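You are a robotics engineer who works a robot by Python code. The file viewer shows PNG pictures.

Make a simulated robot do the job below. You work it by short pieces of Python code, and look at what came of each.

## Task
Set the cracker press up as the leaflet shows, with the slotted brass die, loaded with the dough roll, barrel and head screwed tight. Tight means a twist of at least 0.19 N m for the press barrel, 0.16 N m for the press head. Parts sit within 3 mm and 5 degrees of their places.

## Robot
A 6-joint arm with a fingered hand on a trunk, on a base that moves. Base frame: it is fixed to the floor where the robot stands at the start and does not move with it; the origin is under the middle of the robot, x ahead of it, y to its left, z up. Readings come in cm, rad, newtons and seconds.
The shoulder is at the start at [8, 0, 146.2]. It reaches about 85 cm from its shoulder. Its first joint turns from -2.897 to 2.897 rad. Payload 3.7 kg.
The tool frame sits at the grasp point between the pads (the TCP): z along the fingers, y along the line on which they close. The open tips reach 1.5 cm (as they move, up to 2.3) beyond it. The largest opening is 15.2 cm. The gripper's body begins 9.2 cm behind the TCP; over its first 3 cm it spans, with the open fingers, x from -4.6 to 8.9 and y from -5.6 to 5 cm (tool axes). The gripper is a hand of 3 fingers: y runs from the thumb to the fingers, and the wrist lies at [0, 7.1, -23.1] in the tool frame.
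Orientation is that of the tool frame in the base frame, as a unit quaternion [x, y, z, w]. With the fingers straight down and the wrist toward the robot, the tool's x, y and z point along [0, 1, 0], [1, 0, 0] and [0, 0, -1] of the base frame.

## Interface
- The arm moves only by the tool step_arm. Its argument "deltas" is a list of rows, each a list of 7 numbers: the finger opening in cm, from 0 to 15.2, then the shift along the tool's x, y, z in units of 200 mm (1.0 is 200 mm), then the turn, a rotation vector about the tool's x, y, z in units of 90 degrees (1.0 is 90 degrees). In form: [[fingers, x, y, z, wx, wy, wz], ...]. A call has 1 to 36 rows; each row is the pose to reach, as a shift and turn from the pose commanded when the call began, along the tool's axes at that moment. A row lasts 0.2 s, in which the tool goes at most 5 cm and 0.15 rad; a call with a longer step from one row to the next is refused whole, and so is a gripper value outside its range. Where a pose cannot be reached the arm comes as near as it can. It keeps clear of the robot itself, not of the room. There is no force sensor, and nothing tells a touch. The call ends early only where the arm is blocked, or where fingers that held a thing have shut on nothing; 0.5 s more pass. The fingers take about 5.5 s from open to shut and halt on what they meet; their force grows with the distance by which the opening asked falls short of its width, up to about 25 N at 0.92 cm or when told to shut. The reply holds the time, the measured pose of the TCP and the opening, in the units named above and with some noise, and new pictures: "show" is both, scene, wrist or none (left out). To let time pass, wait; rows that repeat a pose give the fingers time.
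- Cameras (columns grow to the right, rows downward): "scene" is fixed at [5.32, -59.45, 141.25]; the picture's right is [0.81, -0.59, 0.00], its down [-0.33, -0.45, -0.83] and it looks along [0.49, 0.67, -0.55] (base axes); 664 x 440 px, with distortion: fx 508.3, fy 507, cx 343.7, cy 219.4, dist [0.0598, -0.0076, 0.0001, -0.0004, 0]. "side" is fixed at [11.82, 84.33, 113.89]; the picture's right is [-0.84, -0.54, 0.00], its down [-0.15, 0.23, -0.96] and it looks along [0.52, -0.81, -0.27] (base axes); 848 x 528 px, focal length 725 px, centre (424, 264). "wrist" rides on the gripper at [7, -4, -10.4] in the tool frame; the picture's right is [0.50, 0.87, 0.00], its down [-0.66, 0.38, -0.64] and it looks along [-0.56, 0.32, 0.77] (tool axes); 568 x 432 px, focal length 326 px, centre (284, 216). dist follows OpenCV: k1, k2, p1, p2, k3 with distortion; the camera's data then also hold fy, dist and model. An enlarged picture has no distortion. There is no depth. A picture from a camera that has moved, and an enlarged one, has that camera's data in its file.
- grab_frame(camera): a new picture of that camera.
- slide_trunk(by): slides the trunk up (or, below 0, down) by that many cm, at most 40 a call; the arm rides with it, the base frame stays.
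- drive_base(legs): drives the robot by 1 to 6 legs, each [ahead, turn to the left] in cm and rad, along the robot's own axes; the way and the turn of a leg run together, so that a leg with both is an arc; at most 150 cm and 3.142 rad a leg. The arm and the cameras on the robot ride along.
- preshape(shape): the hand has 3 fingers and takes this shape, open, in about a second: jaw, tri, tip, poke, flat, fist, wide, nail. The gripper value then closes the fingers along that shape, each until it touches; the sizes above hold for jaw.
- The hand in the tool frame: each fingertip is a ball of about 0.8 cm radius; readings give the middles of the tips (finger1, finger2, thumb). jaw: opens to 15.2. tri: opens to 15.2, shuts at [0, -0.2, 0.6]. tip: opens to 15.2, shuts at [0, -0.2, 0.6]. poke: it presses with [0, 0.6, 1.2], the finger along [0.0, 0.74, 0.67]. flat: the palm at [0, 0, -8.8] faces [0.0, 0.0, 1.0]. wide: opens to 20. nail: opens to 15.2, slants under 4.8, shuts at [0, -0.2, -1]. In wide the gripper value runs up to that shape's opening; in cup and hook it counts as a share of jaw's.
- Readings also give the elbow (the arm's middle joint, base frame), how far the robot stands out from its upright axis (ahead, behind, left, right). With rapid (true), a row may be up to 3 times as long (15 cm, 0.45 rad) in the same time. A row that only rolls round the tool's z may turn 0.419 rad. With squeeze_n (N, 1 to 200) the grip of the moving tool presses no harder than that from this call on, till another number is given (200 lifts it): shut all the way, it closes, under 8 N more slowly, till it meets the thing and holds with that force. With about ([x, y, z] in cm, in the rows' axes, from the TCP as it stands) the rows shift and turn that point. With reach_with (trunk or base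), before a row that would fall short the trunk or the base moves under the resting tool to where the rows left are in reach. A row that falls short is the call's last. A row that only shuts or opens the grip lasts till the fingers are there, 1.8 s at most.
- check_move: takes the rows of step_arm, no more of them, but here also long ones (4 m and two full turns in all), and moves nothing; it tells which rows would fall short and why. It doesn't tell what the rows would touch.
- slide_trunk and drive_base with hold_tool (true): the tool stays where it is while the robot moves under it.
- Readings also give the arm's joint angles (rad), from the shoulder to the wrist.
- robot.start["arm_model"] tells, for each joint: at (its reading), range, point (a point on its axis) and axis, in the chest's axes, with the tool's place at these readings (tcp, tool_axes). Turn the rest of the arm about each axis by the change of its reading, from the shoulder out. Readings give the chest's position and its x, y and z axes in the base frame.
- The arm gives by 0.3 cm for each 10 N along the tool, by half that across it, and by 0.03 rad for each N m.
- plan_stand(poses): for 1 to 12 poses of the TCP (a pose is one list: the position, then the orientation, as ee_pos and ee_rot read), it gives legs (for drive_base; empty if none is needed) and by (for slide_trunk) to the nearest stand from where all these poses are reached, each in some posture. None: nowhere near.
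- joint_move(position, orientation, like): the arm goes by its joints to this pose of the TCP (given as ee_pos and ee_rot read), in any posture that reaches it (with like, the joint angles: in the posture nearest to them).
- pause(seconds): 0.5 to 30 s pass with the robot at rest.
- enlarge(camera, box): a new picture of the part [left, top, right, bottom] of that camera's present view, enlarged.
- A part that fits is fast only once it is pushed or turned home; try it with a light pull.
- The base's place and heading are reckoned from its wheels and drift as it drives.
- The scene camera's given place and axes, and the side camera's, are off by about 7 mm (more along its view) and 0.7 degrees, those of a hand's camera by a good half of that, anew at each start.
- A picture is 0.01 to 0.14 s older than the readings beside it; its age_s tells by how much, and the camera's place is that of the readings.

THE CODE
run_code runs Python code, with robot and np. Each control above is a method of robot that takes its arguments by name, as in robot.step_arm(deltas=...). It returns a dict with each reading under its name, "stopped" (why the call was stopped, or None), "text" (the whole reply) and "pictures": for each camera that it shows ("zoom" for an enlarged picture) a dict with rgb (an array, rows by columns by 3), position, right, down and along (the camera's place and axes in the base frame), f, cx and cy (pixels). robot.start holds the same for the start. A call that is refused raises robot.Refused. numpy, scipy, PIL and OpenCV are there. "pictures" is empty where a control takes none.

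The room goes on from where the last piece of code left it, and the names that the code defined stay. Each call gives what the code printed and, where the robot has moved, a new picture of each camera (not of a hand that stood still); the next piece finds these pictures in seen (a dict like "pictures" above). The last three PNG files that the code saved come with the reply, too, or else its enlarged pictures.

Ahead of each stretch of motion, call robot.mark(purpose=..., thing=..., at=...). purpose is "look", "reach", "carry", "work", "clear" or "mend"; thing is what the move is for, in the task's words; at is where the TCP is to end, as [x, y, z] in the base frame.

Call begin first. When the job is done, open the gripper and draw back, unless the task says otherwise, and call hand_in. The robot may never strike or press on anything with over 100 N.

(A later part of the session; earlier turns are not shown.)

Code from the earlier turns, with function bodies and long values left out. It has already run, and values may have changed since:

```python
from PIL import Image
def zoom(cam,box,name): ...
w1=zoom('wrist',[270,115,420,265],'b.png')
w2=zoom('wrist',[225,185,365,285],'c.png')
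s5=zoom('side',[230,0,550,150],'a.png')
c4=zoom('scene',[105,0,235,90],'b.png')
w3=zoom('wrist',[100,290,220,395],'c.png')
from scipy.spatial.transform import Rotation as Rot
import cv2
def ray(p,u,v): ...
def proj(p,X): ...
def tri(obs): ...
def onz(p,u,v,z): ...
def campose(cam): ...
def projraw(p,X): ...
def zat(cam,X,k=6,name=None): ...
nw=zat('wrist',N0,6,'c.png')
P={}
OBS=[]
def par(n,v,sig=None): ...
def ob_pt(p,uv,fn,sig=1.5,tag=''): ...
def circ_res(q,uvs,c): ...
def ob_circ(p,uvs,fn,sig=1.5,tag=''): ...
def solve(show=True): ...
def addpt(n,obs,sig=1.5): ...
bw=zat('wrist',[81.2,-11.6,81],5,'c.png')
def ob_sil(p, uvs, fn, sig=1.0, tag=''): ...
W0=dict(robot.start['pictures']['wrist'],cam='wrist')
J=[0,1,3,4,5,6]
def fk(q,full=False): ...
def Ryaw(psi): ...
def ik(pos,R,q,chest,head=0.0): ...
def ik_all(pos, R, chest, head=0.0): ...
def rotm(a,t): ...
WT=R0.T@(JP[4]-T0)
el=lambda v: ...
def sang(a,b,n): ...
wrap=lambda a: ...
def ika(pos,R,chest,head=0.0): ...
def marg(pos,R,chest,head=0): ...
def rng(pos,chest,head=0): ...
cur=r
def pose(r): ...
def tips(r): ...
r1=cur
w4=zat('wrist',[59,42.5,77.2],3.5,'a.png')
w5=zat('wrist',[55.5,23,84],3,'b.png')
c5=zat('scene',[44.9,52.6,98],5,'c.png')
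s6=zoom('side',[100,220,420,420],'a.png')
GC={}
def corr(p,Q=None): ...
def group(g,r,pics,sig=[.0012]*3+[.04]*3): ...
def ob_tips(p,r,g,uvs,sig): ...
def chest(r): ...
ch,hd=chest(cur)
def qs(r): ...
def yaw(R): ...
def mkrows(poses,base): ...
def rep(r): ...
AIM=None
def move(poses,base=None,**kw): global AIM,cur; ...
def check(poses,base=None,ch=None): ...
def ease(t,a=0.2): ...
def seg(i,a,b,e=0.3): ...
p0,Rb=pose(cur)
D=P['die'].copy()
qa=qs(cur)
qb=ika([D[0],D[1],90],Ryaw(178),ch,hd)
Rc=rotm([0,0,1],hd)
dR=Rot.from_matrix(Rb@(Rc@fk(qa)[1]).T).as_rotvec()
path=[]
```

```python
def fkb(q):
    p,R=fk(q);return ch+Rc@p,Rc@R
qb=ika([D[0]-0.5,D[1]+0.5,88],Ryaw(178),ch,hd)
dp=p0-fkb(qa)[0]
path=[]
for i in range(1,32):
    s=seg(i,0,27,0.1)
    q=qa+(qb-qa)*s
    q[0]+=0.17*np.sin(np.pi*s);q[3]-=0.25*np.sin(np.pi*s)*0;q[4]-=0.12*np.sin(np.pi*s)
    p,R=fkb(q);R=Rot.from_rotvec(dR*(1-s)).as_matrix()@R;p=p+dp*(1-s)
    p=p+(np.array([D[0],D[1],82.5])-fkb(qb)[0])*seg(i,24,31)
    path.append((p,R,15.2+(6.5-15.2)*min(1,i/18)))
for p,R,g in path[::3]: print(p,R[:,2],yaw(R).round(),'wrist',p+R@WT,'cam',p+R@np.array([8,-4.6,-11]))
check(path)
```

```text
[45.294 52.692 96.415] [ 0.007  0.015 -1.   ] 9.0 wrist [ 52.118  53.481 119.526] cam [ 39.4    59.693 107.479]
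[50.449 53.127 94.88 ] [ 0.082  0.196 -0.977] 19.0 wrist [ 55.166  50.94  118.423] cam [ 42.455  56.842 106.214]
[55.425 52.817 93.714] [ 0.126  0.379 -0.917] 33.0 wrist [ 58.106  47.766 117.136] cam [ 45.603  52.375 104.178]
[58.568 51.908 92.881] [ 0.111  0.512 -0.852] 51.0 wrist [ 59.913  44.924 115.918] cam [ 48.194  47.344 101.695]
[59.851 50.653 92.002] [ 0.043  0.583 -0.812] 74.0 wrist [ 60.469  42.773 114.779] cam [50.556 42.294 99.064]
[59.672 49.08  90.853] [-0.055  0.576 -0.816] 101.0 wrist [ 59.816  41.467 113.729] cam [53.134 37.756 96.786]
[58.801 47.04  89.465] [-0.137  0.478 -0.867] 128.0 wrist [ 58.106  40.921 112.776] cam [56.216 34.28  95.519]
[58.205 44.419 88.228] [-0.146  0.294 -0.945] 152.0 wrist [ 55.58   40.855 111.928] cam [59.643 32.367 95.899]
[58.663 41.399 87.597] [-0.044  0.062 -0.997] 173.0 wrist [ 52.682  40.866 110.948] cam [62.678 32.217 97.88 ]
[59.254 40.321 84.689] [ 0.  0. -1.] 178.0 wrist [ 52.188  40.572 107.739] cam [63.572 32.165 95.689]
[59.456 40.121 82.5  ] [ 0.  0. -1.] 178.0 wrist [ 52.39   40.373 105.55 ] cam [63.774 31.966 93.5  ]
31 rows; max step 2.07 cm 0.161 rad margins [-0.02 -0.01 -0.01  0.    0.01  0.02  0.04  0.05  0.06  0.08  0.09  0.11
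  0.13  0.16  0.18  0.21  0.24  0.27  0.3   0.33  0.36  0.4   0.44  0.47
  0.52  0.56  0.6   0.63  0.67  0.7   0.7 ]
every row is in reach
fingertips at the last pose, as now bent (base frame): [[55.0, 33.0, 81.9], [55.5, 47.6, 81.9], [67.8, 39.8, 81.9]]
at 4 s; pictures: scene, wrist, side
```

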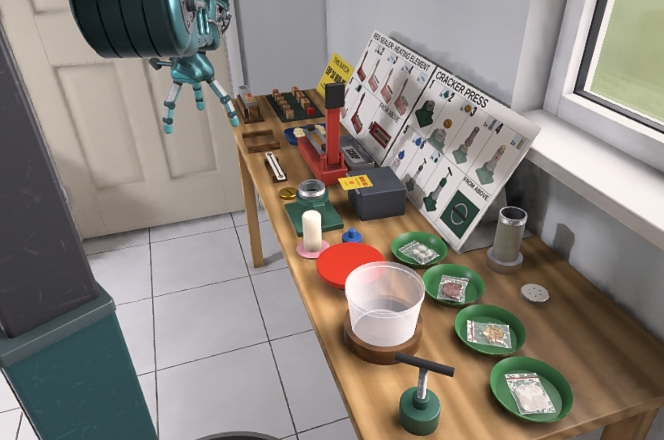

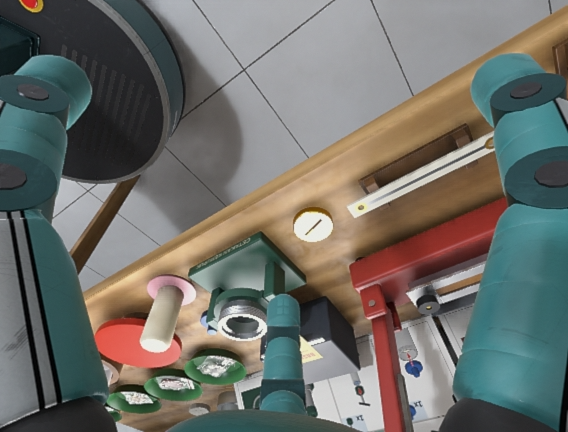

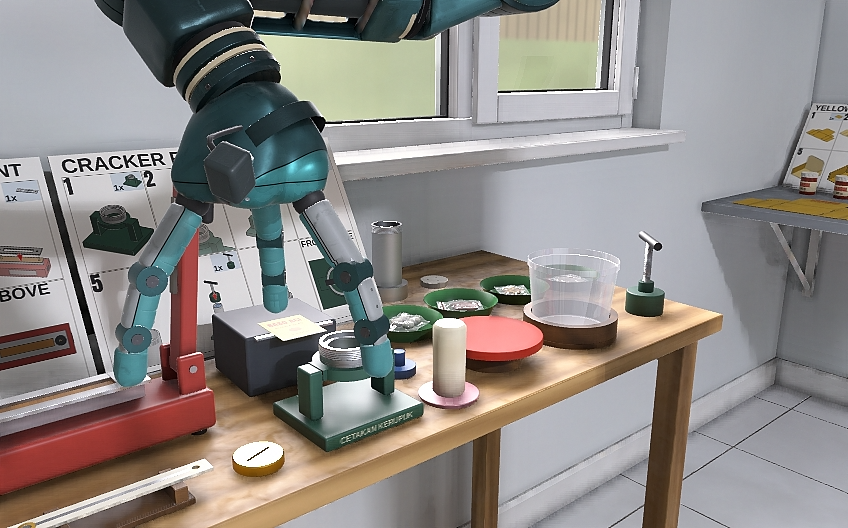

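```python
path=[]
for i in range(1,35):
    s=seg(i,0,30,0.1)
    q=qa+(qb-qa)*s
    q[0]+=0.14*np.sin(np.pi*s);q[4]-=0.08*np.sin(np.pi*s)
    p,R=fkb(q);R=Rot.from_rotvec(dR*(1-s)).as_matrix()@R;p=p+dp*(1-s)
    p=p+(np.array([D[0],D[1],82.5])-fkb(qb)[0])*seg(i,27,34)
    if i>=30: R=Ryaw(178)
    path.append((p,R,15.2+(6.5-15.2)*min(1,i/18)))
robot.mark(purpose='reach',thing='slotted brass die',at=[D[0],D[1],77.7])
r2=move(path)
w6=zat('wrist',P['die'],2.5,'a.png');s7=zat('side',[59.5,40.1,79.5],4,'b.png');c6=zat('scene',[60,39.5,80],6,'c.png')
for n in ('slotA','slotB','stripcorner','stripcorner2'): print(n,proj(corr(w6),P[n]))
print(proj(corr(s7),tips(r2)),proj(corr(c6),tips(r2)))
```

```text
t 11.5 pos [59.39 40.2  82.57] yaw 177.7 zaxis [-0.001  0.001 -1.   ] grip 6.57 tips [[3.52, 2.07, 0.6], [-3.64, 2.12, 0.53], [0.14, -4.11, 0.57]] q [-0.749  0.604  1.114 -0.564 -1.304 -2.171] chest [14.05, 1.33, 131.2] stopped None
   err [-0.066  0.079  0.07 ] [ 0.001  0.001 -0.005]
slotA [308.675 149.589]
slotB [247.463 274.377]
stripcorner [165.824 421.527]
stripcorner2 [ 97.114 374.437]
[[580.229 147.83 ]
 [355.346 260.066]
 [303.183 131.986]] [[329.41  263.833]
 [246.813 193.972]
 [420.524 189.724]]
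at 11 s; pictures: scene, wrist, side, a.png, b.png, c.png
```

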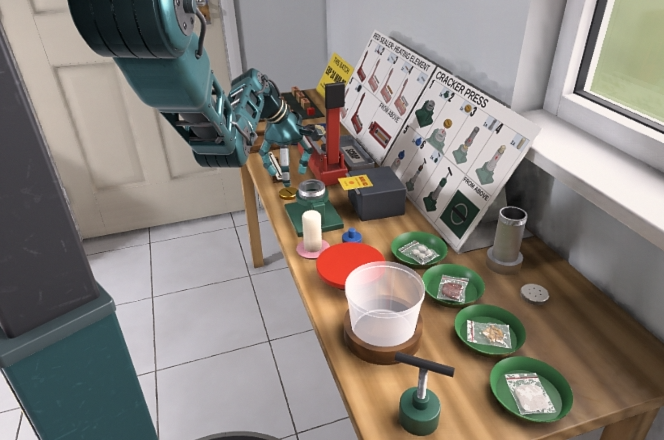

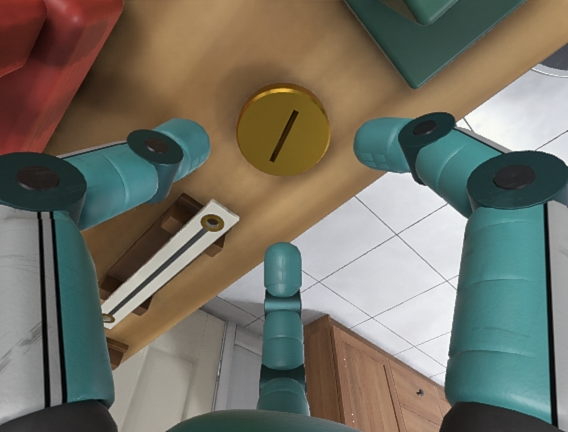

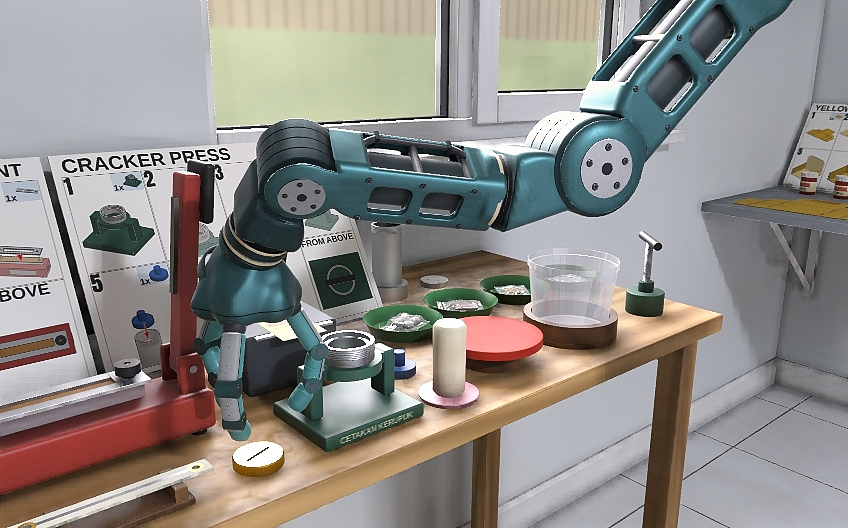

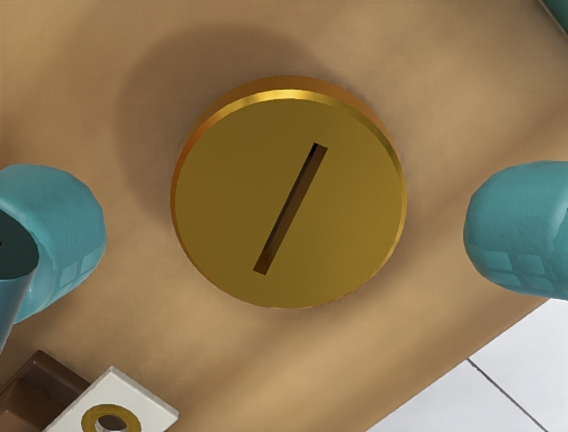

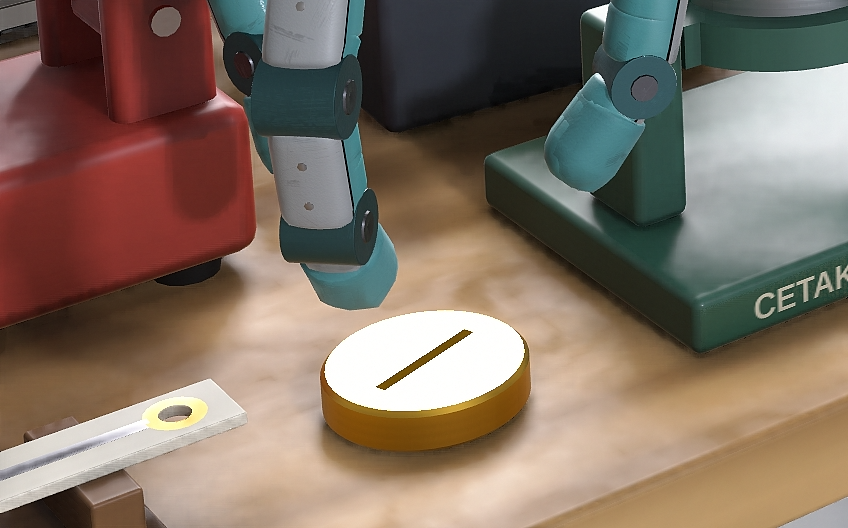

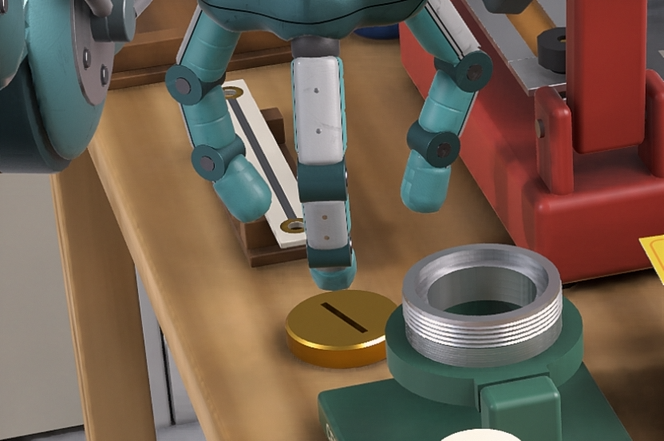

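```python
group('g2',r2,[w6])
addpt('slotA',[(w6,320.7,145.3)],1);addpt('slotB',[(w6,259.7,272.7)],1);addpt('stripcorner',[(w6,179,419)],2);addpt('stripcorner2',[(w6,109,372)],2)
ob_circ(w6,[(176,198),(289,98.5),(401,198),(289,307.5)],lambda Q:[*Q['die'],Q['die_r'][0]],tag='die w6')
ob_tips(s7,r2,'g2',[(581,153),None,None],5)
ob_tips(c6,r2,'g2',[(334,269),(250,201),(423,193)],3)
SD=solve()
```

```text
scene [ 0.004 -0.008  0.009 -0.274 -1.111  0.105] +- [0.002 0.002 0.002 0.313 0.25  0.319]
side [ 0.01   0.004 -0.002 -0.054  0.389 -0.309] +- [0.001 0.002 0.001 0.152 0.117 0.17 ]
wrist [ 0.009  0.001  0.003 -0.008  0.283  0.071] +- [0.002 0.003 0.002 0.082 0.1   0.109]
slotA [59.451 38.521 77.204] +- [0.052 0.048 0.121]
slotB [59.266 41.632 77.203] +- [0.049 0.047 0.121]
label1 [66.569 28.524 83.641] +- [0.076 0.079 0.116]
label2 [64.545 23.311 83.641] +- [0.08  0.086 0.116]
die2 [ 76.923 -20.455  77.199] +- [0.184 0.201 0.123]
Tend1 [ 39.242 -23.544  87.632] +- [0.186 0.219 0.132]
stripcorner [59.496 45.427 78.343] +- [0.054 0.053 0.121]
stripcorner2 [61.379 44.852 78.338] +- [0.057 0.054 0.121]
neck [58.383 27.23  85.059] +- [0.064 0.068 0.112]
neck_r [3.    2.536 2.08 ] +- [0.014 0.019 0.017]
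neck_h [0.492 1.973] +- [0.028 0.031]
zt [76.111] +- [0.124]
die [59.35  40.077 77.199] +- [0.05  0.046 0.122]
die_r [2.363 2.486] +- [0.014 0.021]
dough [51.573 16.918 85.249] +- [0.083 0.091 0.115]
piston [60.255 14.565 79.068] +- [0.09  0.099 0.12 ]
barrel [ 80.165 -10.712  88.558] +- [0.159 0.175 0.122]
label3 [71.096 20.802 83.641] +- [0.099 0.107 0.116]
dough_r [1.93] +- [0.011]
barrel_r [2.499 2.239 3.454] +- [0.036 0.03  0.041]
barrel_z [78.519] +- [0.135]
piston_r [0.793 2.184] +- [0.023 0.023]
piston_z [77.283] +- [0.125]
head [ 41.406 -26.903] +- [0.185 0.206]
head_r [2.935 1.191 0.579] +- [0.014 0.023 0.022]
head_z [79.452 80.309] +- [0.129 0.134]
Tend2 [ 43.606 -30.229  87.637] +- [0.201 0.228 0.135]
g0 [-0.001 -0.001 -0.006  0.416 -0.116 -0.004] +- [0.002 0.002 0.002 0.072 0.079 0.044]
g1 [ 0.001  0.001  0.    -0.013 -0.002  0.004] +- [0.001 0.001 0.001 0.038 0.038 0.034]
tipoff [0.021 0.027] +- [0.037 0.097]
g2 [ 0.    -0.    -0.     0.012 -0.002 -0.003] +- [0.001 0.001 0.001 0.038 0.039 0.038]
at 11 s; pictures: none, as the robot has not moved
```

```python
def line(p1,psi1,g1,n,g0=None,e=0.25,start=None):
    p0,Rb=start or AIM
    R1=Ryaw(psi1) if np.isscalar(psi1) else psi1
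    rv=Rot.from_matrix(R1@Rb.T).as_rotvec();g0=g1 if g0 is None else g0
    out=[]
    for i in range(1,n+1):
        s=seg(i,0,n,e)
        out.append((p0+(np.array(p1)-p0)*s,Rot.from_rotvec(rv*s).as_matrix()@Rb,g0+(g1-g0)*i/n))
    return out
OFF=np.array([-0.05,0.06,0.05])  # measured minus aim
D=P['die'].copy()
r3=move(line(np.array([D[0],D[1],77.55])-OFF,178,6.0,6,g0=6.5))
w7=zat('wrist',P['die'],1.6,'a.png');s8=zat('side',[60.2,39.4,76.3],6,'b.png')
for n in ('slotA','slotB','stripcorner','stripcorner2'): print(n,proj(corr(w7),P[n]))
```

```text
t 13.1 pos [59.43 40.07 77.56] yaw 177.7 zaxis [ 0.     0.003 -1.   ] grip 5.93 tips [[3.4, 1.87, 0.56], [-3.14, 1.92, 0.59], [0.02, -3.81, 0.65]] q [-0.747  0.618  0.904 -0.604 -1.136 -2.056] chest [14.02, 1.3, 131.2] stopped None
   err [0.03  0.053 0.06 ] [ 0.003 -0.    -0.005]
slotA [310.378 160.438]
slotB [260.523 250.975]
stripcorner [196.202 359.448]
stripcorner2 [140.619 328.203]
at 13 s; pictures: scene, wrist, side, a.png, b.png
```

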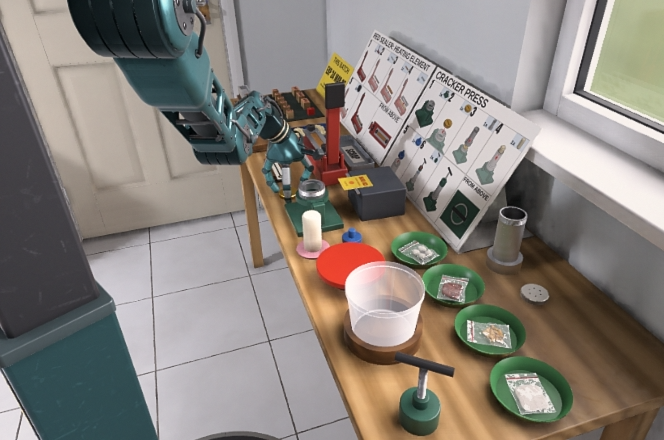

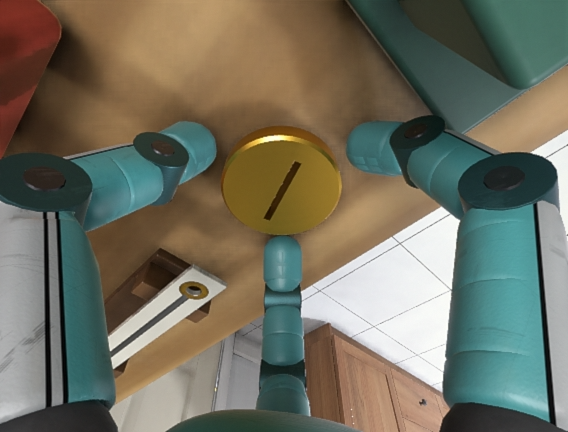

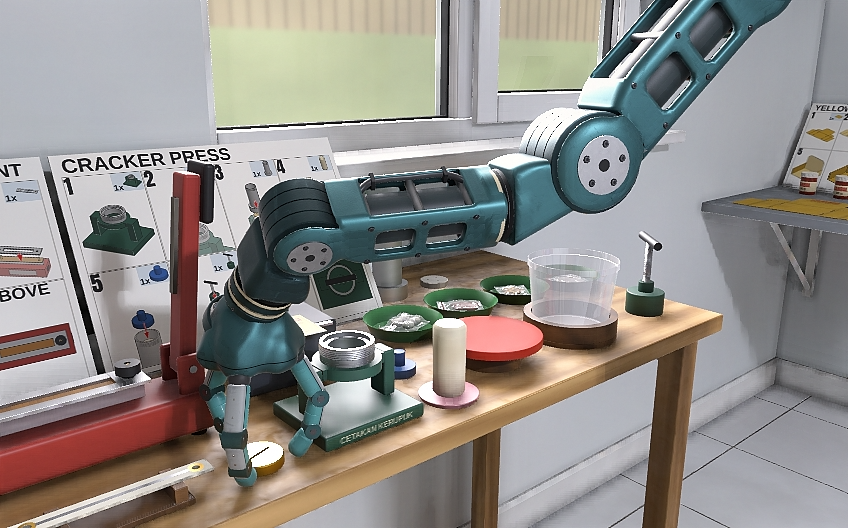

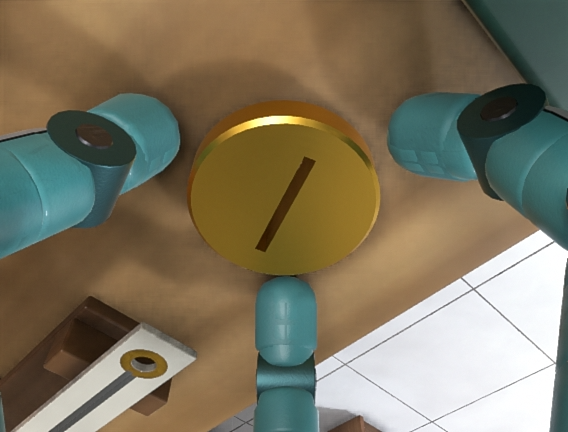

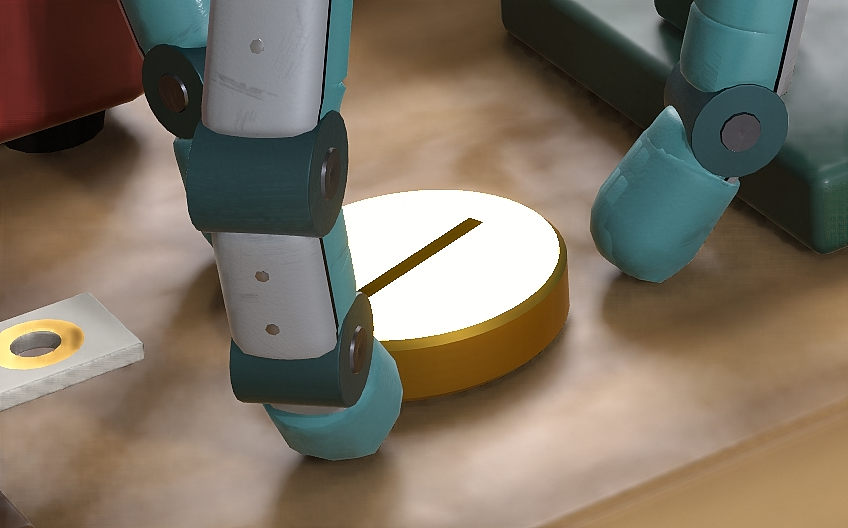

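```python
group('g3',r3,[w7])
addpt('slotA',[(w7,309.5,158.3)],1);addpt('slotB',[(w7,260.3,250.3)],1);addpt('stripcorner',[(w7,196,352)],3)
SD=solve(False);print(P['zt'],P['die'],P['neck'],P['wrist'])
p=AIM[0]+np.array([-0.04,0,-0.07])
r=move([(p,AIM[1],5.6),(p,AIM[1],0),(p,AIM[1],0)],squeeze_n=10)
s9=zat('side',[60.2,39.4,76.3],6,'a.png')
if r['grip_width']>4:
    robot.mark(purpose='carry',thing='slotted brass die',at=[58.38,27.23,86.3])
    r4=move(line(p+np.array([0,0,4]),178,0,5))
    w8=zoom('wrist',[170,90,398,263],'b.png');w8['cam']='wrist'
    s10=zat('side',[60.2,39.4,80.3],6,'c.png')
```

```text
[76.092] [59.358 40.072 77.181] [58.392 27.214 85.045] [ 0.009  0.001  0.002 -0.004  0.296  0.05 ]
t 14.2 pos [59.29 39.99 77.53] yaw 177.7 zaxis [ 0.001  0.001 -1.   ] grip 4.9 tips [[2.57, 1.47, 0.46], [-2.59, 1.42, 0.48], [-0.05, -3.21, 0.49]] q [-0.749  0.616  0.906 -0.604 -1.136 -2.056] chest [14.03, 1.33, 131.2] stopped None
   err [-0.07  -0.027  0.1  ] [ 0.001 -0.001 -0.005]
t 15.6 pos [59.35 40.06 81.37] yaw 177.7 zaxis [ 0.001  0.001 -1.   ] grip 4.86 tips [[2.57, 1.47, 0.46], [-2.59, 1.42, 0.48], [-0.05, -3.16, 0.51]] q [-0.749  0.6    1.086 -0.569 -1.272 -2.152] chest [14.06, 1.35, 131.2] stopped None
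   err [-0.01   0.043 -0.06 ] [ 0.001 -0.001 -0.005]
at 16 s; pictures: scene, wrist, side, a.png, b.png, c.png
```

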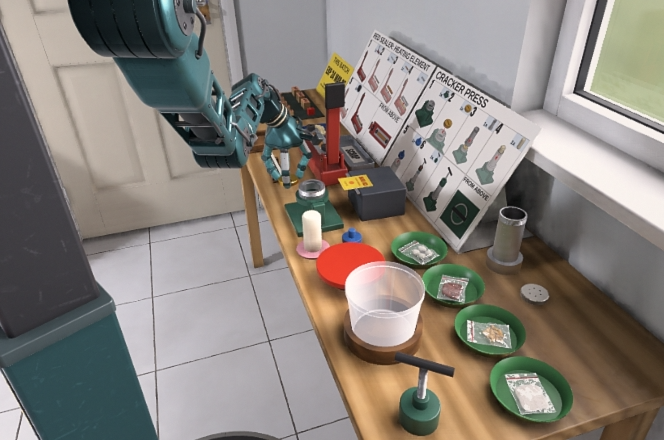

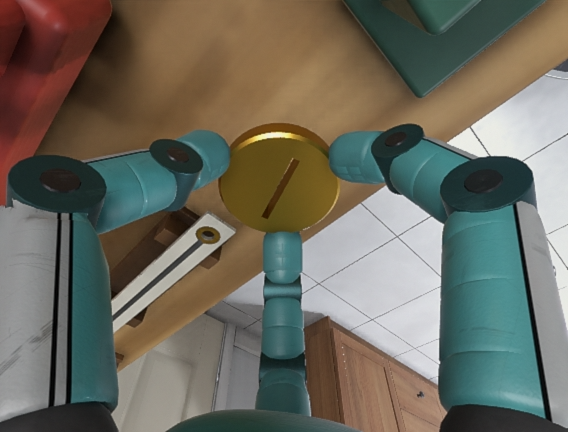

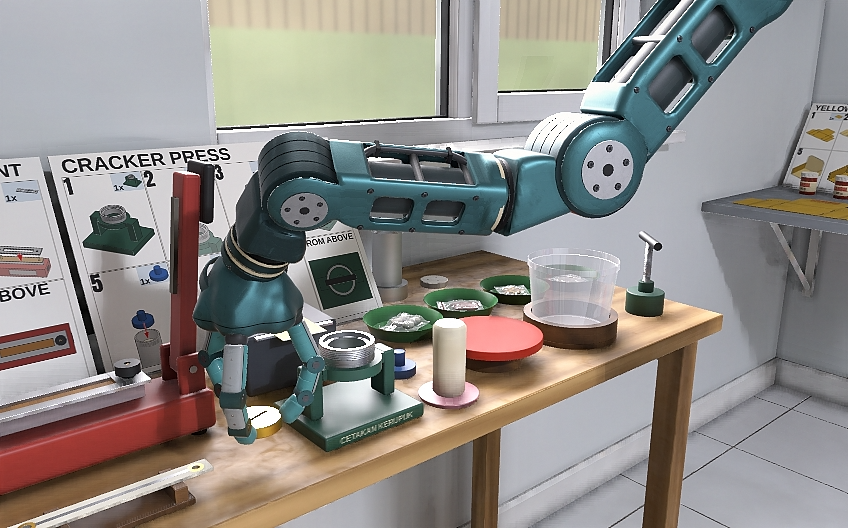

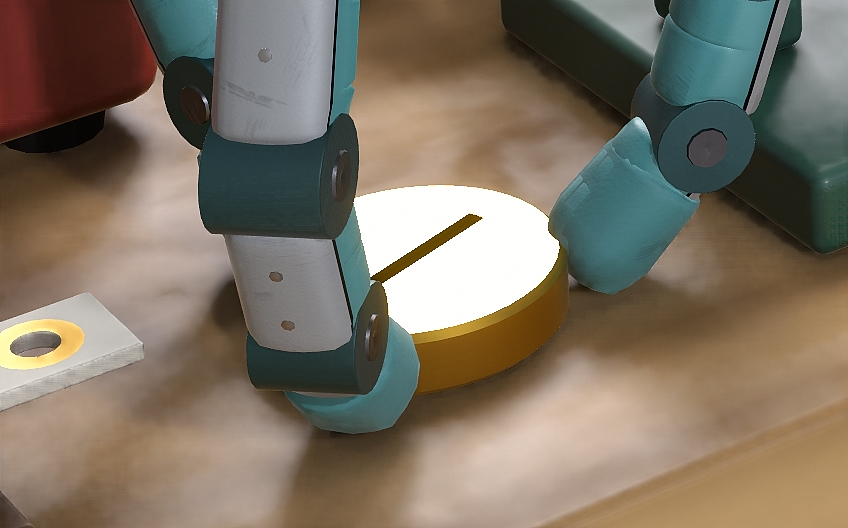

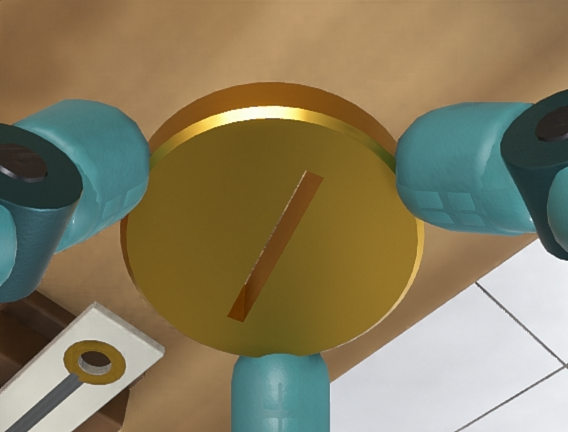

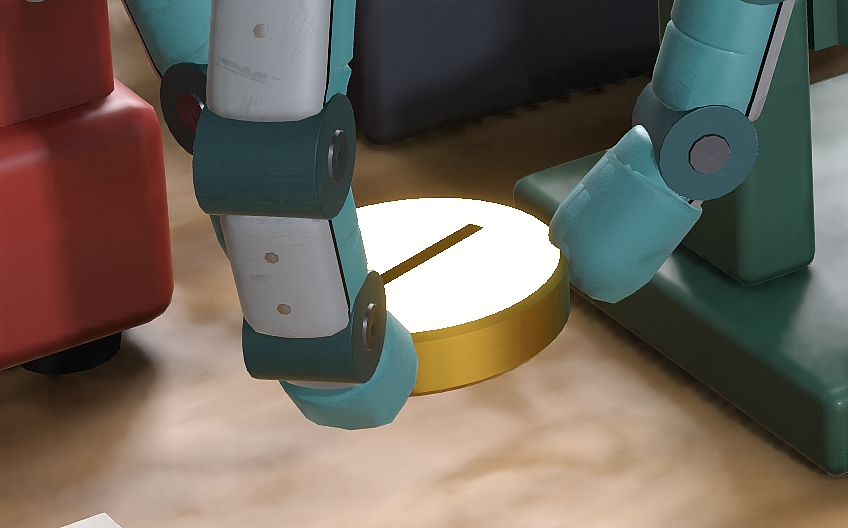

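```python
def arc(p1,psi1,ztop,n,up,xy,down,g0,g1=None,gn=None,rot=None,start=None):
    p0,Rb=start or AIM
    R1=Ryaw(psi1) if np.isscalar(psi1) else psi1
    rv=Rot.from_matrix(R1@Rb.T).as_rotvec();g1=g0 if g1 is None else g1;gn=gn or (0,n);rot=rot or xy
    out=[]
    for i in range(1,n+1):
        a=p0[:2]+(np.array(p1[:2])-p0[:2])*seg(i,*xy)
        z=p0[2]+(ztop-p0[2])*seg(i,*up)+(p1[2]-ztop)*seg(i,*down)
        out.append((np.r_[a,z],Rot.from_rotvec(rv*seg(i,*rot,0.2)).as_matrix()@Rb,g0+(g1-g0)*np.clip((i-gn[0])/(gn[1]-gn[0]),0,1)))
    return out
N=P['neck'].copy()
path=arc([N[0],N[1],87.6],158.5,89,14,(0,6),(3,13),(10,14),0)
for p,R,g in path: print(p)
r5=move(path)
w9=zoom('wrist',[170,70,398,243],'a.png');w9['cam']='wrist'
s11=zat('side',[59.08,26.4,83.8],6,'b.png');c7=zat('scene',[59.08,26.4,83.8],10,'c.png')
```

```text
[59.36  40.017 81.931]
[59.36  40.017 83.413]
[59.36  40.017 85.215]
[59.337 39.712 87.017]
[59.268 38.797 88.499]
[59.153 37.273 89.   ]
[59.015 35.444 89.   ]
[58.876 33.616 89.   ]
[58.738 31.787 89.   ]
[58.6   29.958 89.   ]
[58.485 28.434 88.792]
[58.415 27.519 88.3  ]
[58.392 27.214 87.808]
[58.392 27.214 87.6  ]
t 16.8 pos [59.11 39.61 87.25] yaw 176.8 zaxis [-0.003  0.    -1.   ] grip 2.96 tips [[1.76, 1.12, 0.65], [-1.77, 0.98, 0.57], [-0.01, -2.45, 0.6]] q [-0.745  0.609  1.292 -0.55  -1.466 -2.26 ] chest [14.05, 1.33, 131.2] stopped stopped in row 5: the held thing left the tool; the commanded pose is now the measured one
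time: 16.8
ee_pos: [59.11, 39.61, 87.25]
ee_rot: [-0.687, 0.726, 0.001, -0.001]
grip_width: 2.96
shape: jaw
fingertips: [[1.76, 1.12, 0.65], [-1.77, 0.98, 0.57], [-0.01, -2.45, 0.6]]
joint angles: [-0.745, 0.609, 0.0, 1.292, -0.55, -1.466, -2.26]
elbow: [35.97, 19.64, 105.19]
joints allow a turn about the tool's z of: [1.222, -0.698]
trunk travel left (down, up): [-67.2, 16.8]
robot x, y, heading: [14.19, 1.53, 0.145]
stands out: [57.3, 26.8, 38.2, 30.4]
chest position: [14.05, 1.33, 131.2]
chest axes: [[0.9892, 0.1465, 0.0], [-0.1465, 0.9892, 0.0], [0.0, 0.0, 1.0]]
stopped in row 5: the held thing left the tool; the commanded pose is now the measured one
   err [ 0.718 12.396 -0.35 ] [0.001 0.003 0.32 ]
at 18 s; pictures: scene, wrist, side, a.png, b.png, c.png
```

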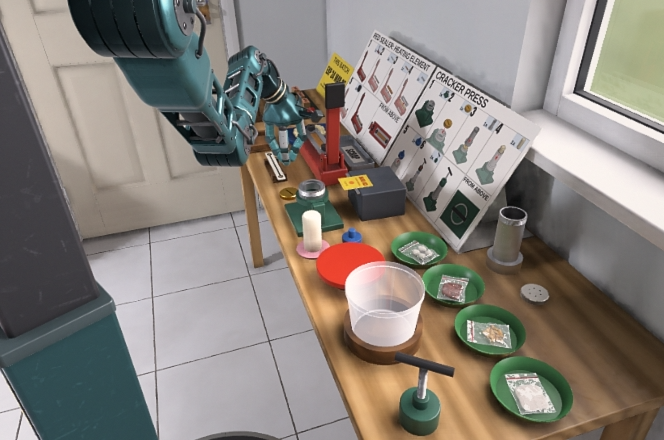

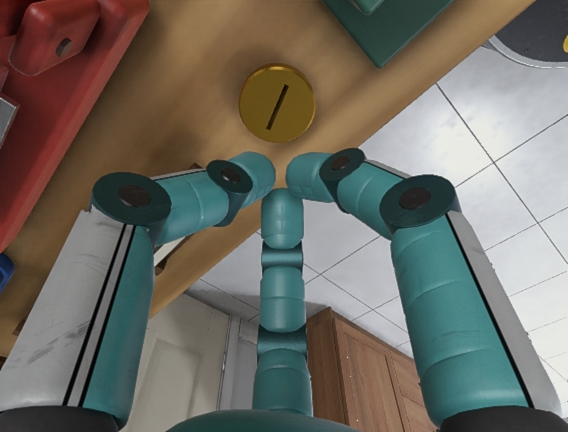

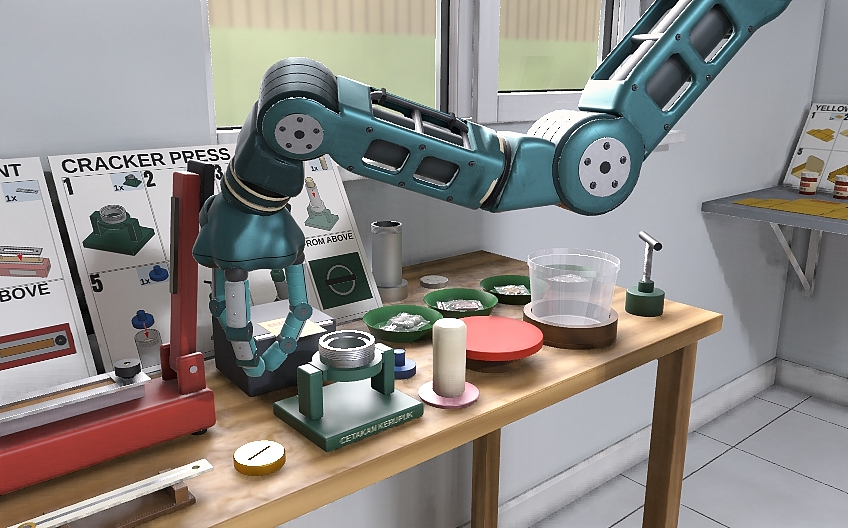

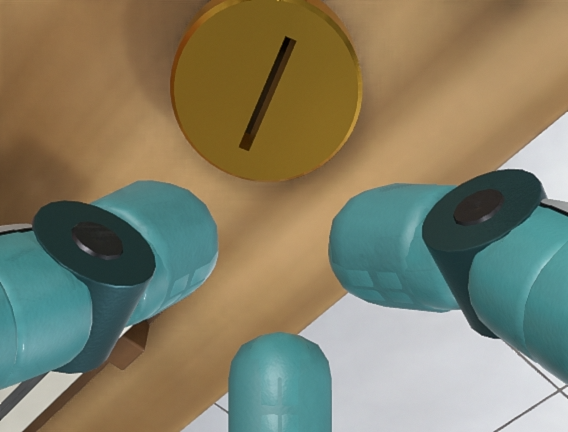

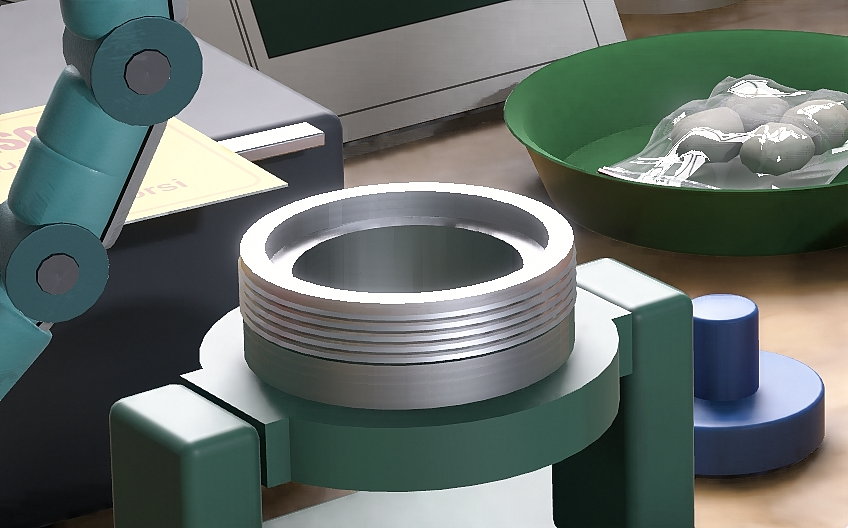

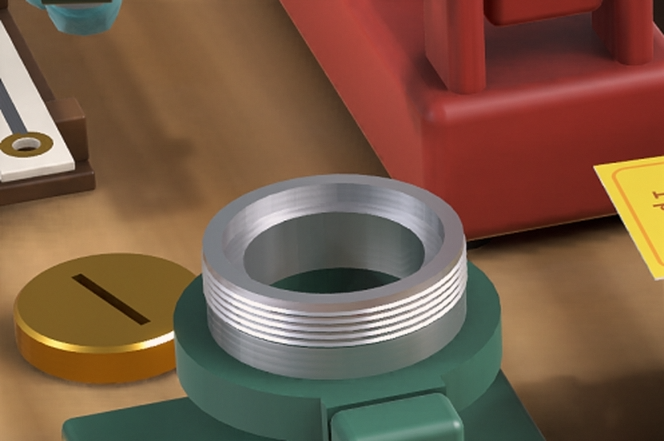

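```python
AIM=pose(cur)
def fit_slot(q,a,b,L=3.116):
    # level slot of known length seen in one picture
    f=lambda z:np.linalg.norm(onz(q,*a,z)-onz(q,*b,z))-L
    from scipy.optimize import brentq
    z=brentq(f,q['position'][2]-40,q['position'][2]-3)
    A,B=onz(q,*a,z),onz(q,*b,z);return (A+B)/2,np.degrees(np.arctan2(*(B-A)[1::-1]))
print('held',tri([(corr(w8),314.5,174),(corr(s10),475,226.5)]),fit_slot(corr(w8),(314.5,174),(235,319)),r4['ee_pos'])
print('before',tri([(corr(w7),309.5,158.3),(corr(s8),475,220.5)]),r3['ee_pos'])
print('tip proj s8',proj(corr(s8),tips(r3)),'s10',proj(corr(s10),tips(r4)))
q=corr(w9);zd=P['die'][2]
A,B=onz(q,290.7,38.7,zd),onz(q,243.5,149.3,zd);print(A,B,(A+B)/2,np.linalg.norm(A-B),np.degrees(np.arctan2(*(B-A)[1::-1])))
def overlay(p,curves=(),pts=(),name='a.png',k=1,crop=None):
    im=p['rgb'].copy();q=corr(p)
    if crop: l,t,rr,b=crop;im=im[t:b,l:rr]
    else: l=t=0
    im=cv2.resize(im,None,fx=k,fy=k,interpolation=cv2.INTER_CUBIC)
    cols=[(255,0,0),(0,255,0),(0,128,255),(255,0,255),(255,255,0)]
    for j,c in enumerate(curves):
        uv=(proj(q,c)-[l,t])*k
        for u in uv: cv2.circle(im,(int(u[0]),int(u[1])),1,cols[j%5],-1)
    for X in pts:
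        u=(proj(q,X)-[l,t])*k;cv2.drawMarker(im,(int(u[0]),int(u[1])),(255,0,0),cv2.MARKER_CROSS,11,1)
    Image.fromarray(im).save(name)
def circ(x,y,z,r,n=48):
    a=np.linspace(0,2*np.pi,n,endpoint=False);return np.stack([x+r*np.cos(a),y+r*np.sin(a),z+0*a],1)
t=tips(r3)
overlay(s8,[circ(*t[0][:2],P['zt'][0],0.3,12)],list(t),'a.png',3,(520,120,800,350))
overlay(s10,[],list(tips(r4)),'b.png',3,(480,120,760,350))
s12=zat('side',[60,39,87],5,'c.png')
```

```text
held (array([59.607, 38.402, 81.014]), [0.01, 0.01]) (array([59.594, 39.829, 81.267]), np.float64(93.11896156639973)) [59.35, 40.06, 81.37]
before (array([59.467, 38.507, 77.174]), [0.0, 0.0]) [59.43, 40.07, 77.56]
tip proj s8 [[640.299 219.42 ]
 [341.021 395.364]
 [251.966 207.778]] s10 [[594.36  240.504]
 [350.327 365.774]
 [278.949 227.456]]
[59.525 38.252 77.181] [59.34  41.413 77.181] [59.433 39.833 77.181] 3.1659549555980493 93.34594167719774
at 18 s; pictures: a.png, b.png, c.png
```

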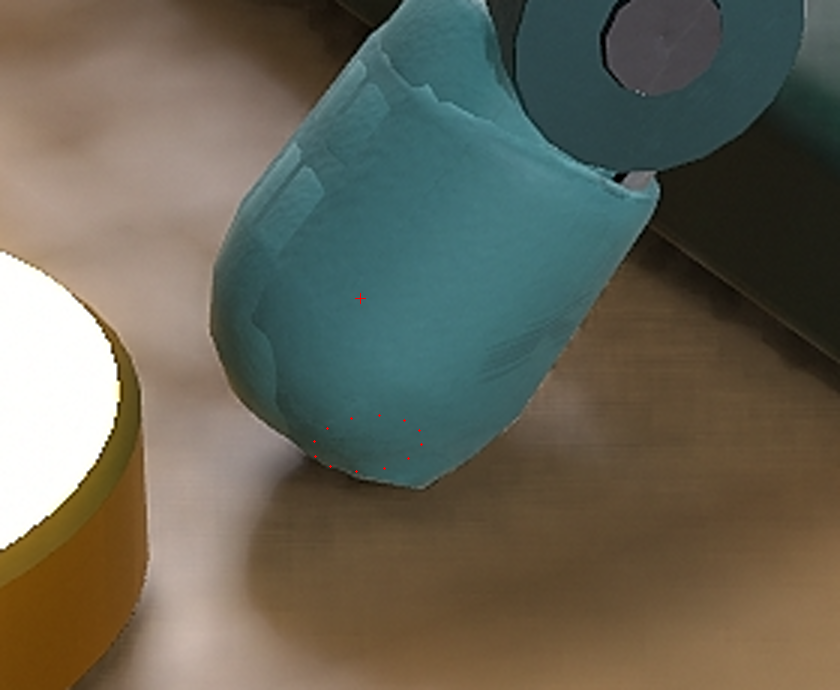

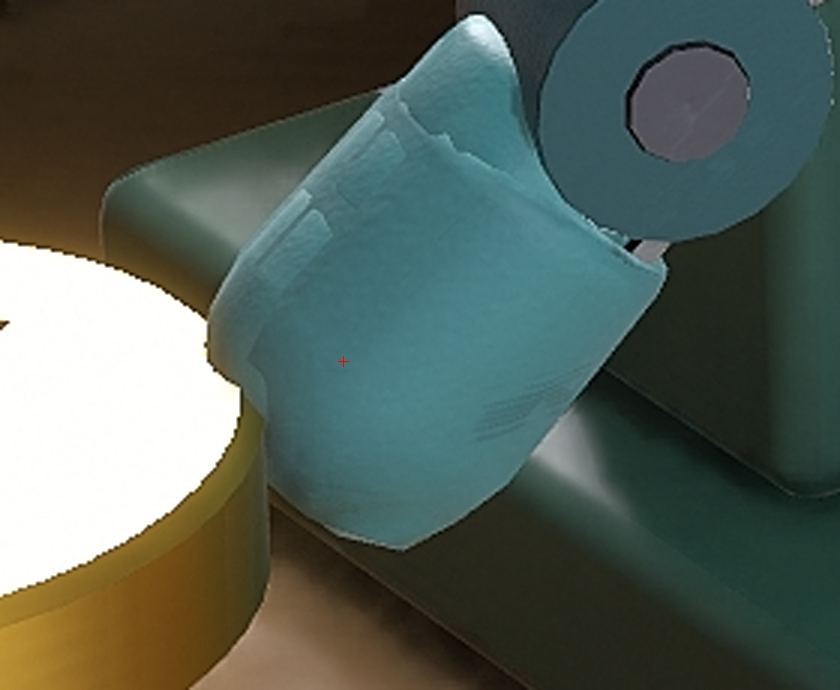

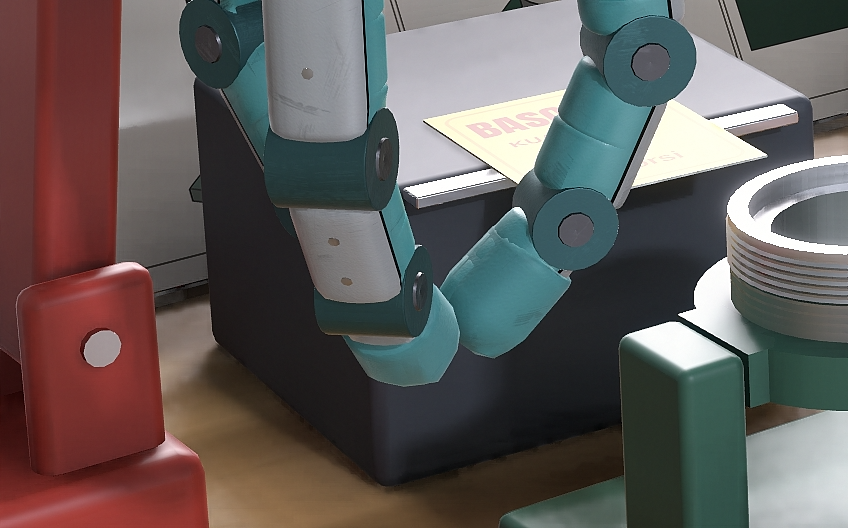

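```python
D2=np.array([59.42,39.83])
robot.mark(purpose='mend',thing='slotted brass die',at=[D2[0],D2[1],77.1])
path=line([D2[0],D2[1],77.05],178,6.0,13,e=0.35)
path=[(p,R,min(6.0,1.3+0.55*i)) for i,(p,R,g) in enumerate(path)]
r6=move(path)
s13=zat('side',[60.2,39.4,76.3],6,'a.png');w10=zoom('wrist',[170,90,398,263],'b.png');w10['cam']='wrist'
```

```text
t 20.7 pos [59.55 39.76 77.49] yaw 177.7 zaxis [ 0.  0. -1.] grip 5.99 tips [[3.39, 1.83, 0.55], [-3.25, 1.9, 0.6], [-0.01, -3.78, 0.6]] q [-0.742  0.62   0.899 -0.604 -1.131 -2.058] chest [14.0, 1.12, 131.14] stopped None
   err [ 0.13 -0.07  0.44] [ 0.     0.    -0.005]
at 21 s; pictures: scene, wrist, side, a.png, b.png
```

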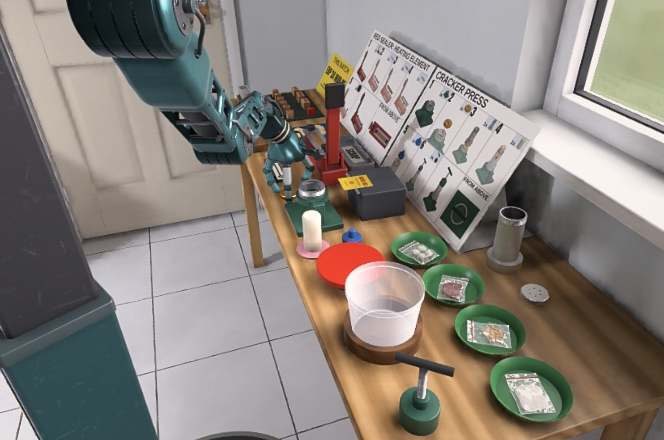

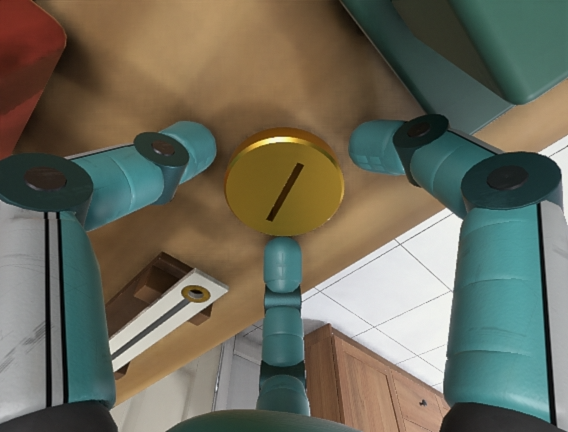

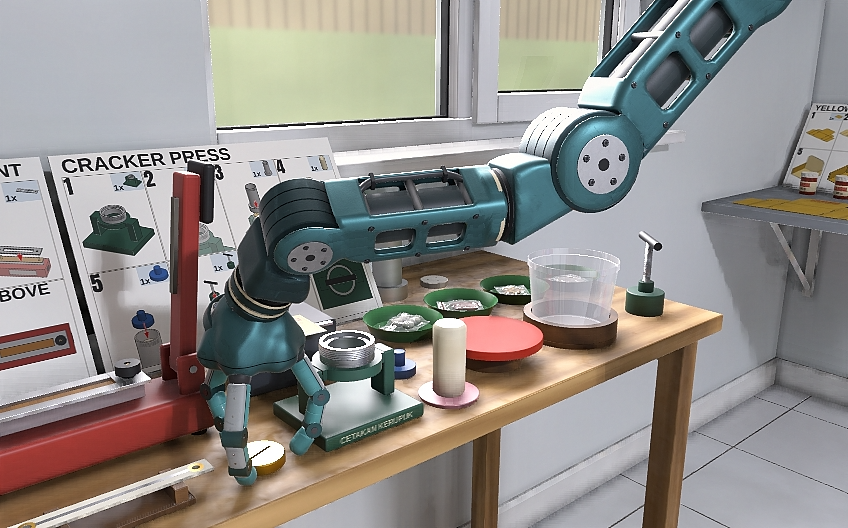

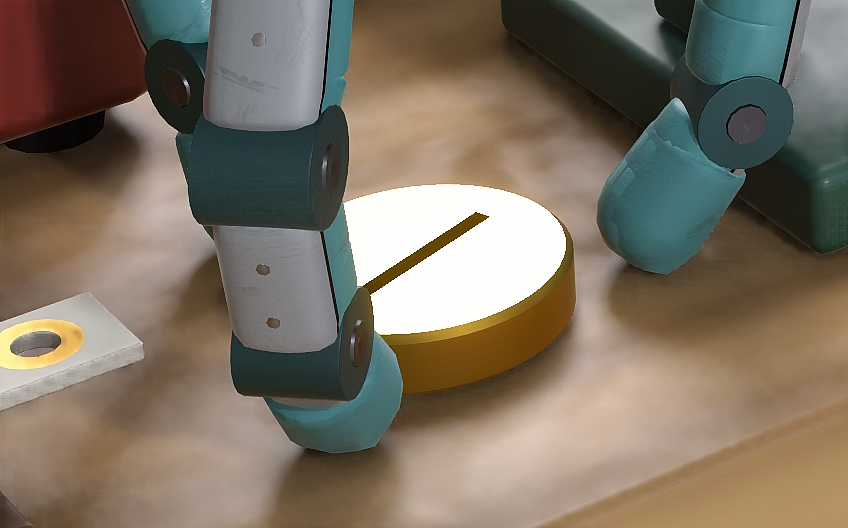

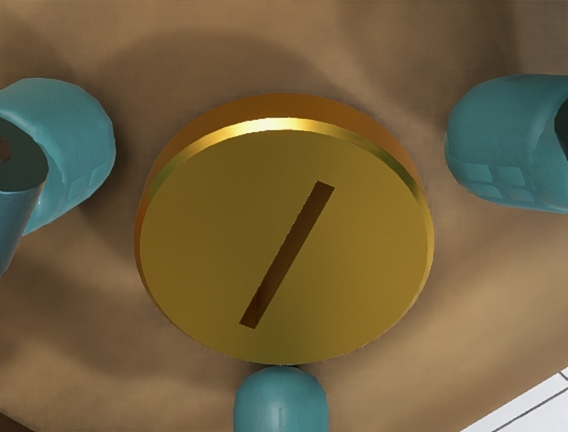

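```python
def zon(p,u,v,xy):
    o,d=ray(corr(p),u,v);t=(np.array(xy)-o[:2])@d[:2]/(d[:2]@d[:2]);return (o+t*d)
for nm,p,k1,k2,sl in (('open',s8,(741,131),(360,349),(475,220.5)),('shut',s9,(707,148),(377,336),(474,216.5)),('lifted',s10,(709.5,153),(374,325),(475,226.5))):
    o=nm=='open'
    print(nm,zon(p,*k1,(56.0,36.1) if o else (56.3,36.7)),zon(p,*k2,(56.2,44.2) if o else (56.4,43.6)),zon(p,*sl,(59.46,38.51) if o else (59.6,38.4)))
im=np.hstack([s9['rgb'][100:420,380:780],s10['rgb'][100:420,380:780]])
Image.fromarray(cv2.resize(im,None,fx=1.8,fy=1.8,interpolation=cv2.INTER_CUBIC)).save('a.png')
print(r6['text'])
```

```text
open [55.838 35.953 78.727] [56.173 44.171 78.706] [59.459 38.509 77.178]
shut [56.093 36.509 78.593] [56.406 43.606 78.568] [59.595 38.395 77.156]
lifted [56.114 36.529 82.496] [56.435 43.638 82.463] [59.61  38.411 81.017]
time: 20.7
ee_pos: [59.55, 39.76, 77.49]
ee_rot: [-0.693, 0.721, 0.0, 0.0]
grip_width: 5.99
shape: jaw
fingertips: [[3.39, 1.83, 0.55], [-3.25, 1.9, 0.6], [-0.01, -3.78, 0.6]]
joint angles: [-0.742, 0.62, 0.0, 0.899, -0.604, -1.131, -2.058]
elbow: [36.2, 20.01, 105.27]
joints allow a turn about the tool's z of: [0.524, -0.698]
trunk travel left (down, up): [-67.2, 16.8]
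robot x, y, heading: [14.19, 1.53, 0.145]
stands out: [58.5, 26.8, 39.0, 30.4]
chest position: [14.0, 1.12, 131.14]
chest axes: [[0.9892, 0.1465, 0.001], [-0.1465, 0.9892, 0.0005], [-0.0009, -0.0007, 1.0]]
at 21 s; pictures: a.png
```

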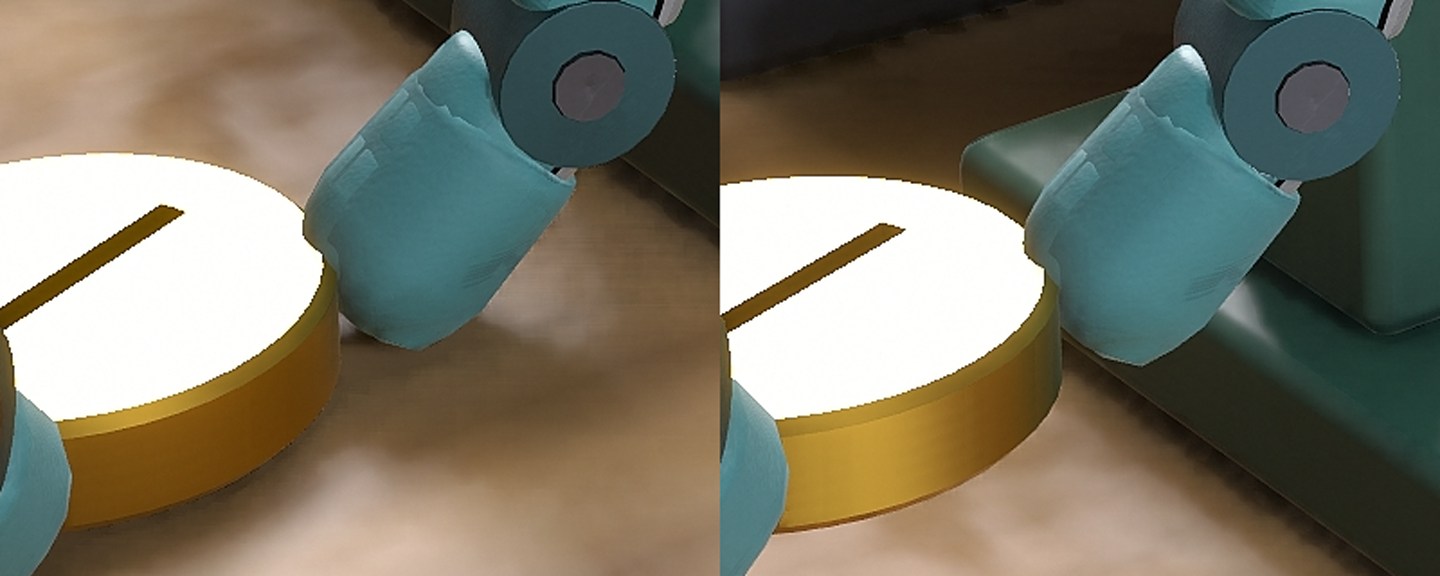

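```python
p=np.array([59.38,39.83,77.3])
r7=move([(p,AIM[1],5.6),(p,AIM[1],0),(p,AIM[1],0)],squeeze_n=5)
s14=zat('side',[60.2,39.4,76.3],6,'a.png');w11=zoom('wrist',[170,90,398,263],'b.png');w11['cam']='wrist'
```

```text
t 21.7 pos [59.45 39.87 77.5 ] yaw 177.7 zaxis [ 0.001  0.001 -1.   ] grip 5.03 tips [[2.69, 1.63, 0.47], [-2.76, 1.6, 0.55], [0.01, -3.13, 0.52]] q [-0.744  0.611  0.915 -0.604 -1.133 -2.061] chest [14.09, 1.2, 131.19] stopped None
   err [0.07 0.04 0.2 ] [ 0.001 -0.001 -0.005]
at 22 s; pictures: scene, wrist, side, a.png, b.png
```

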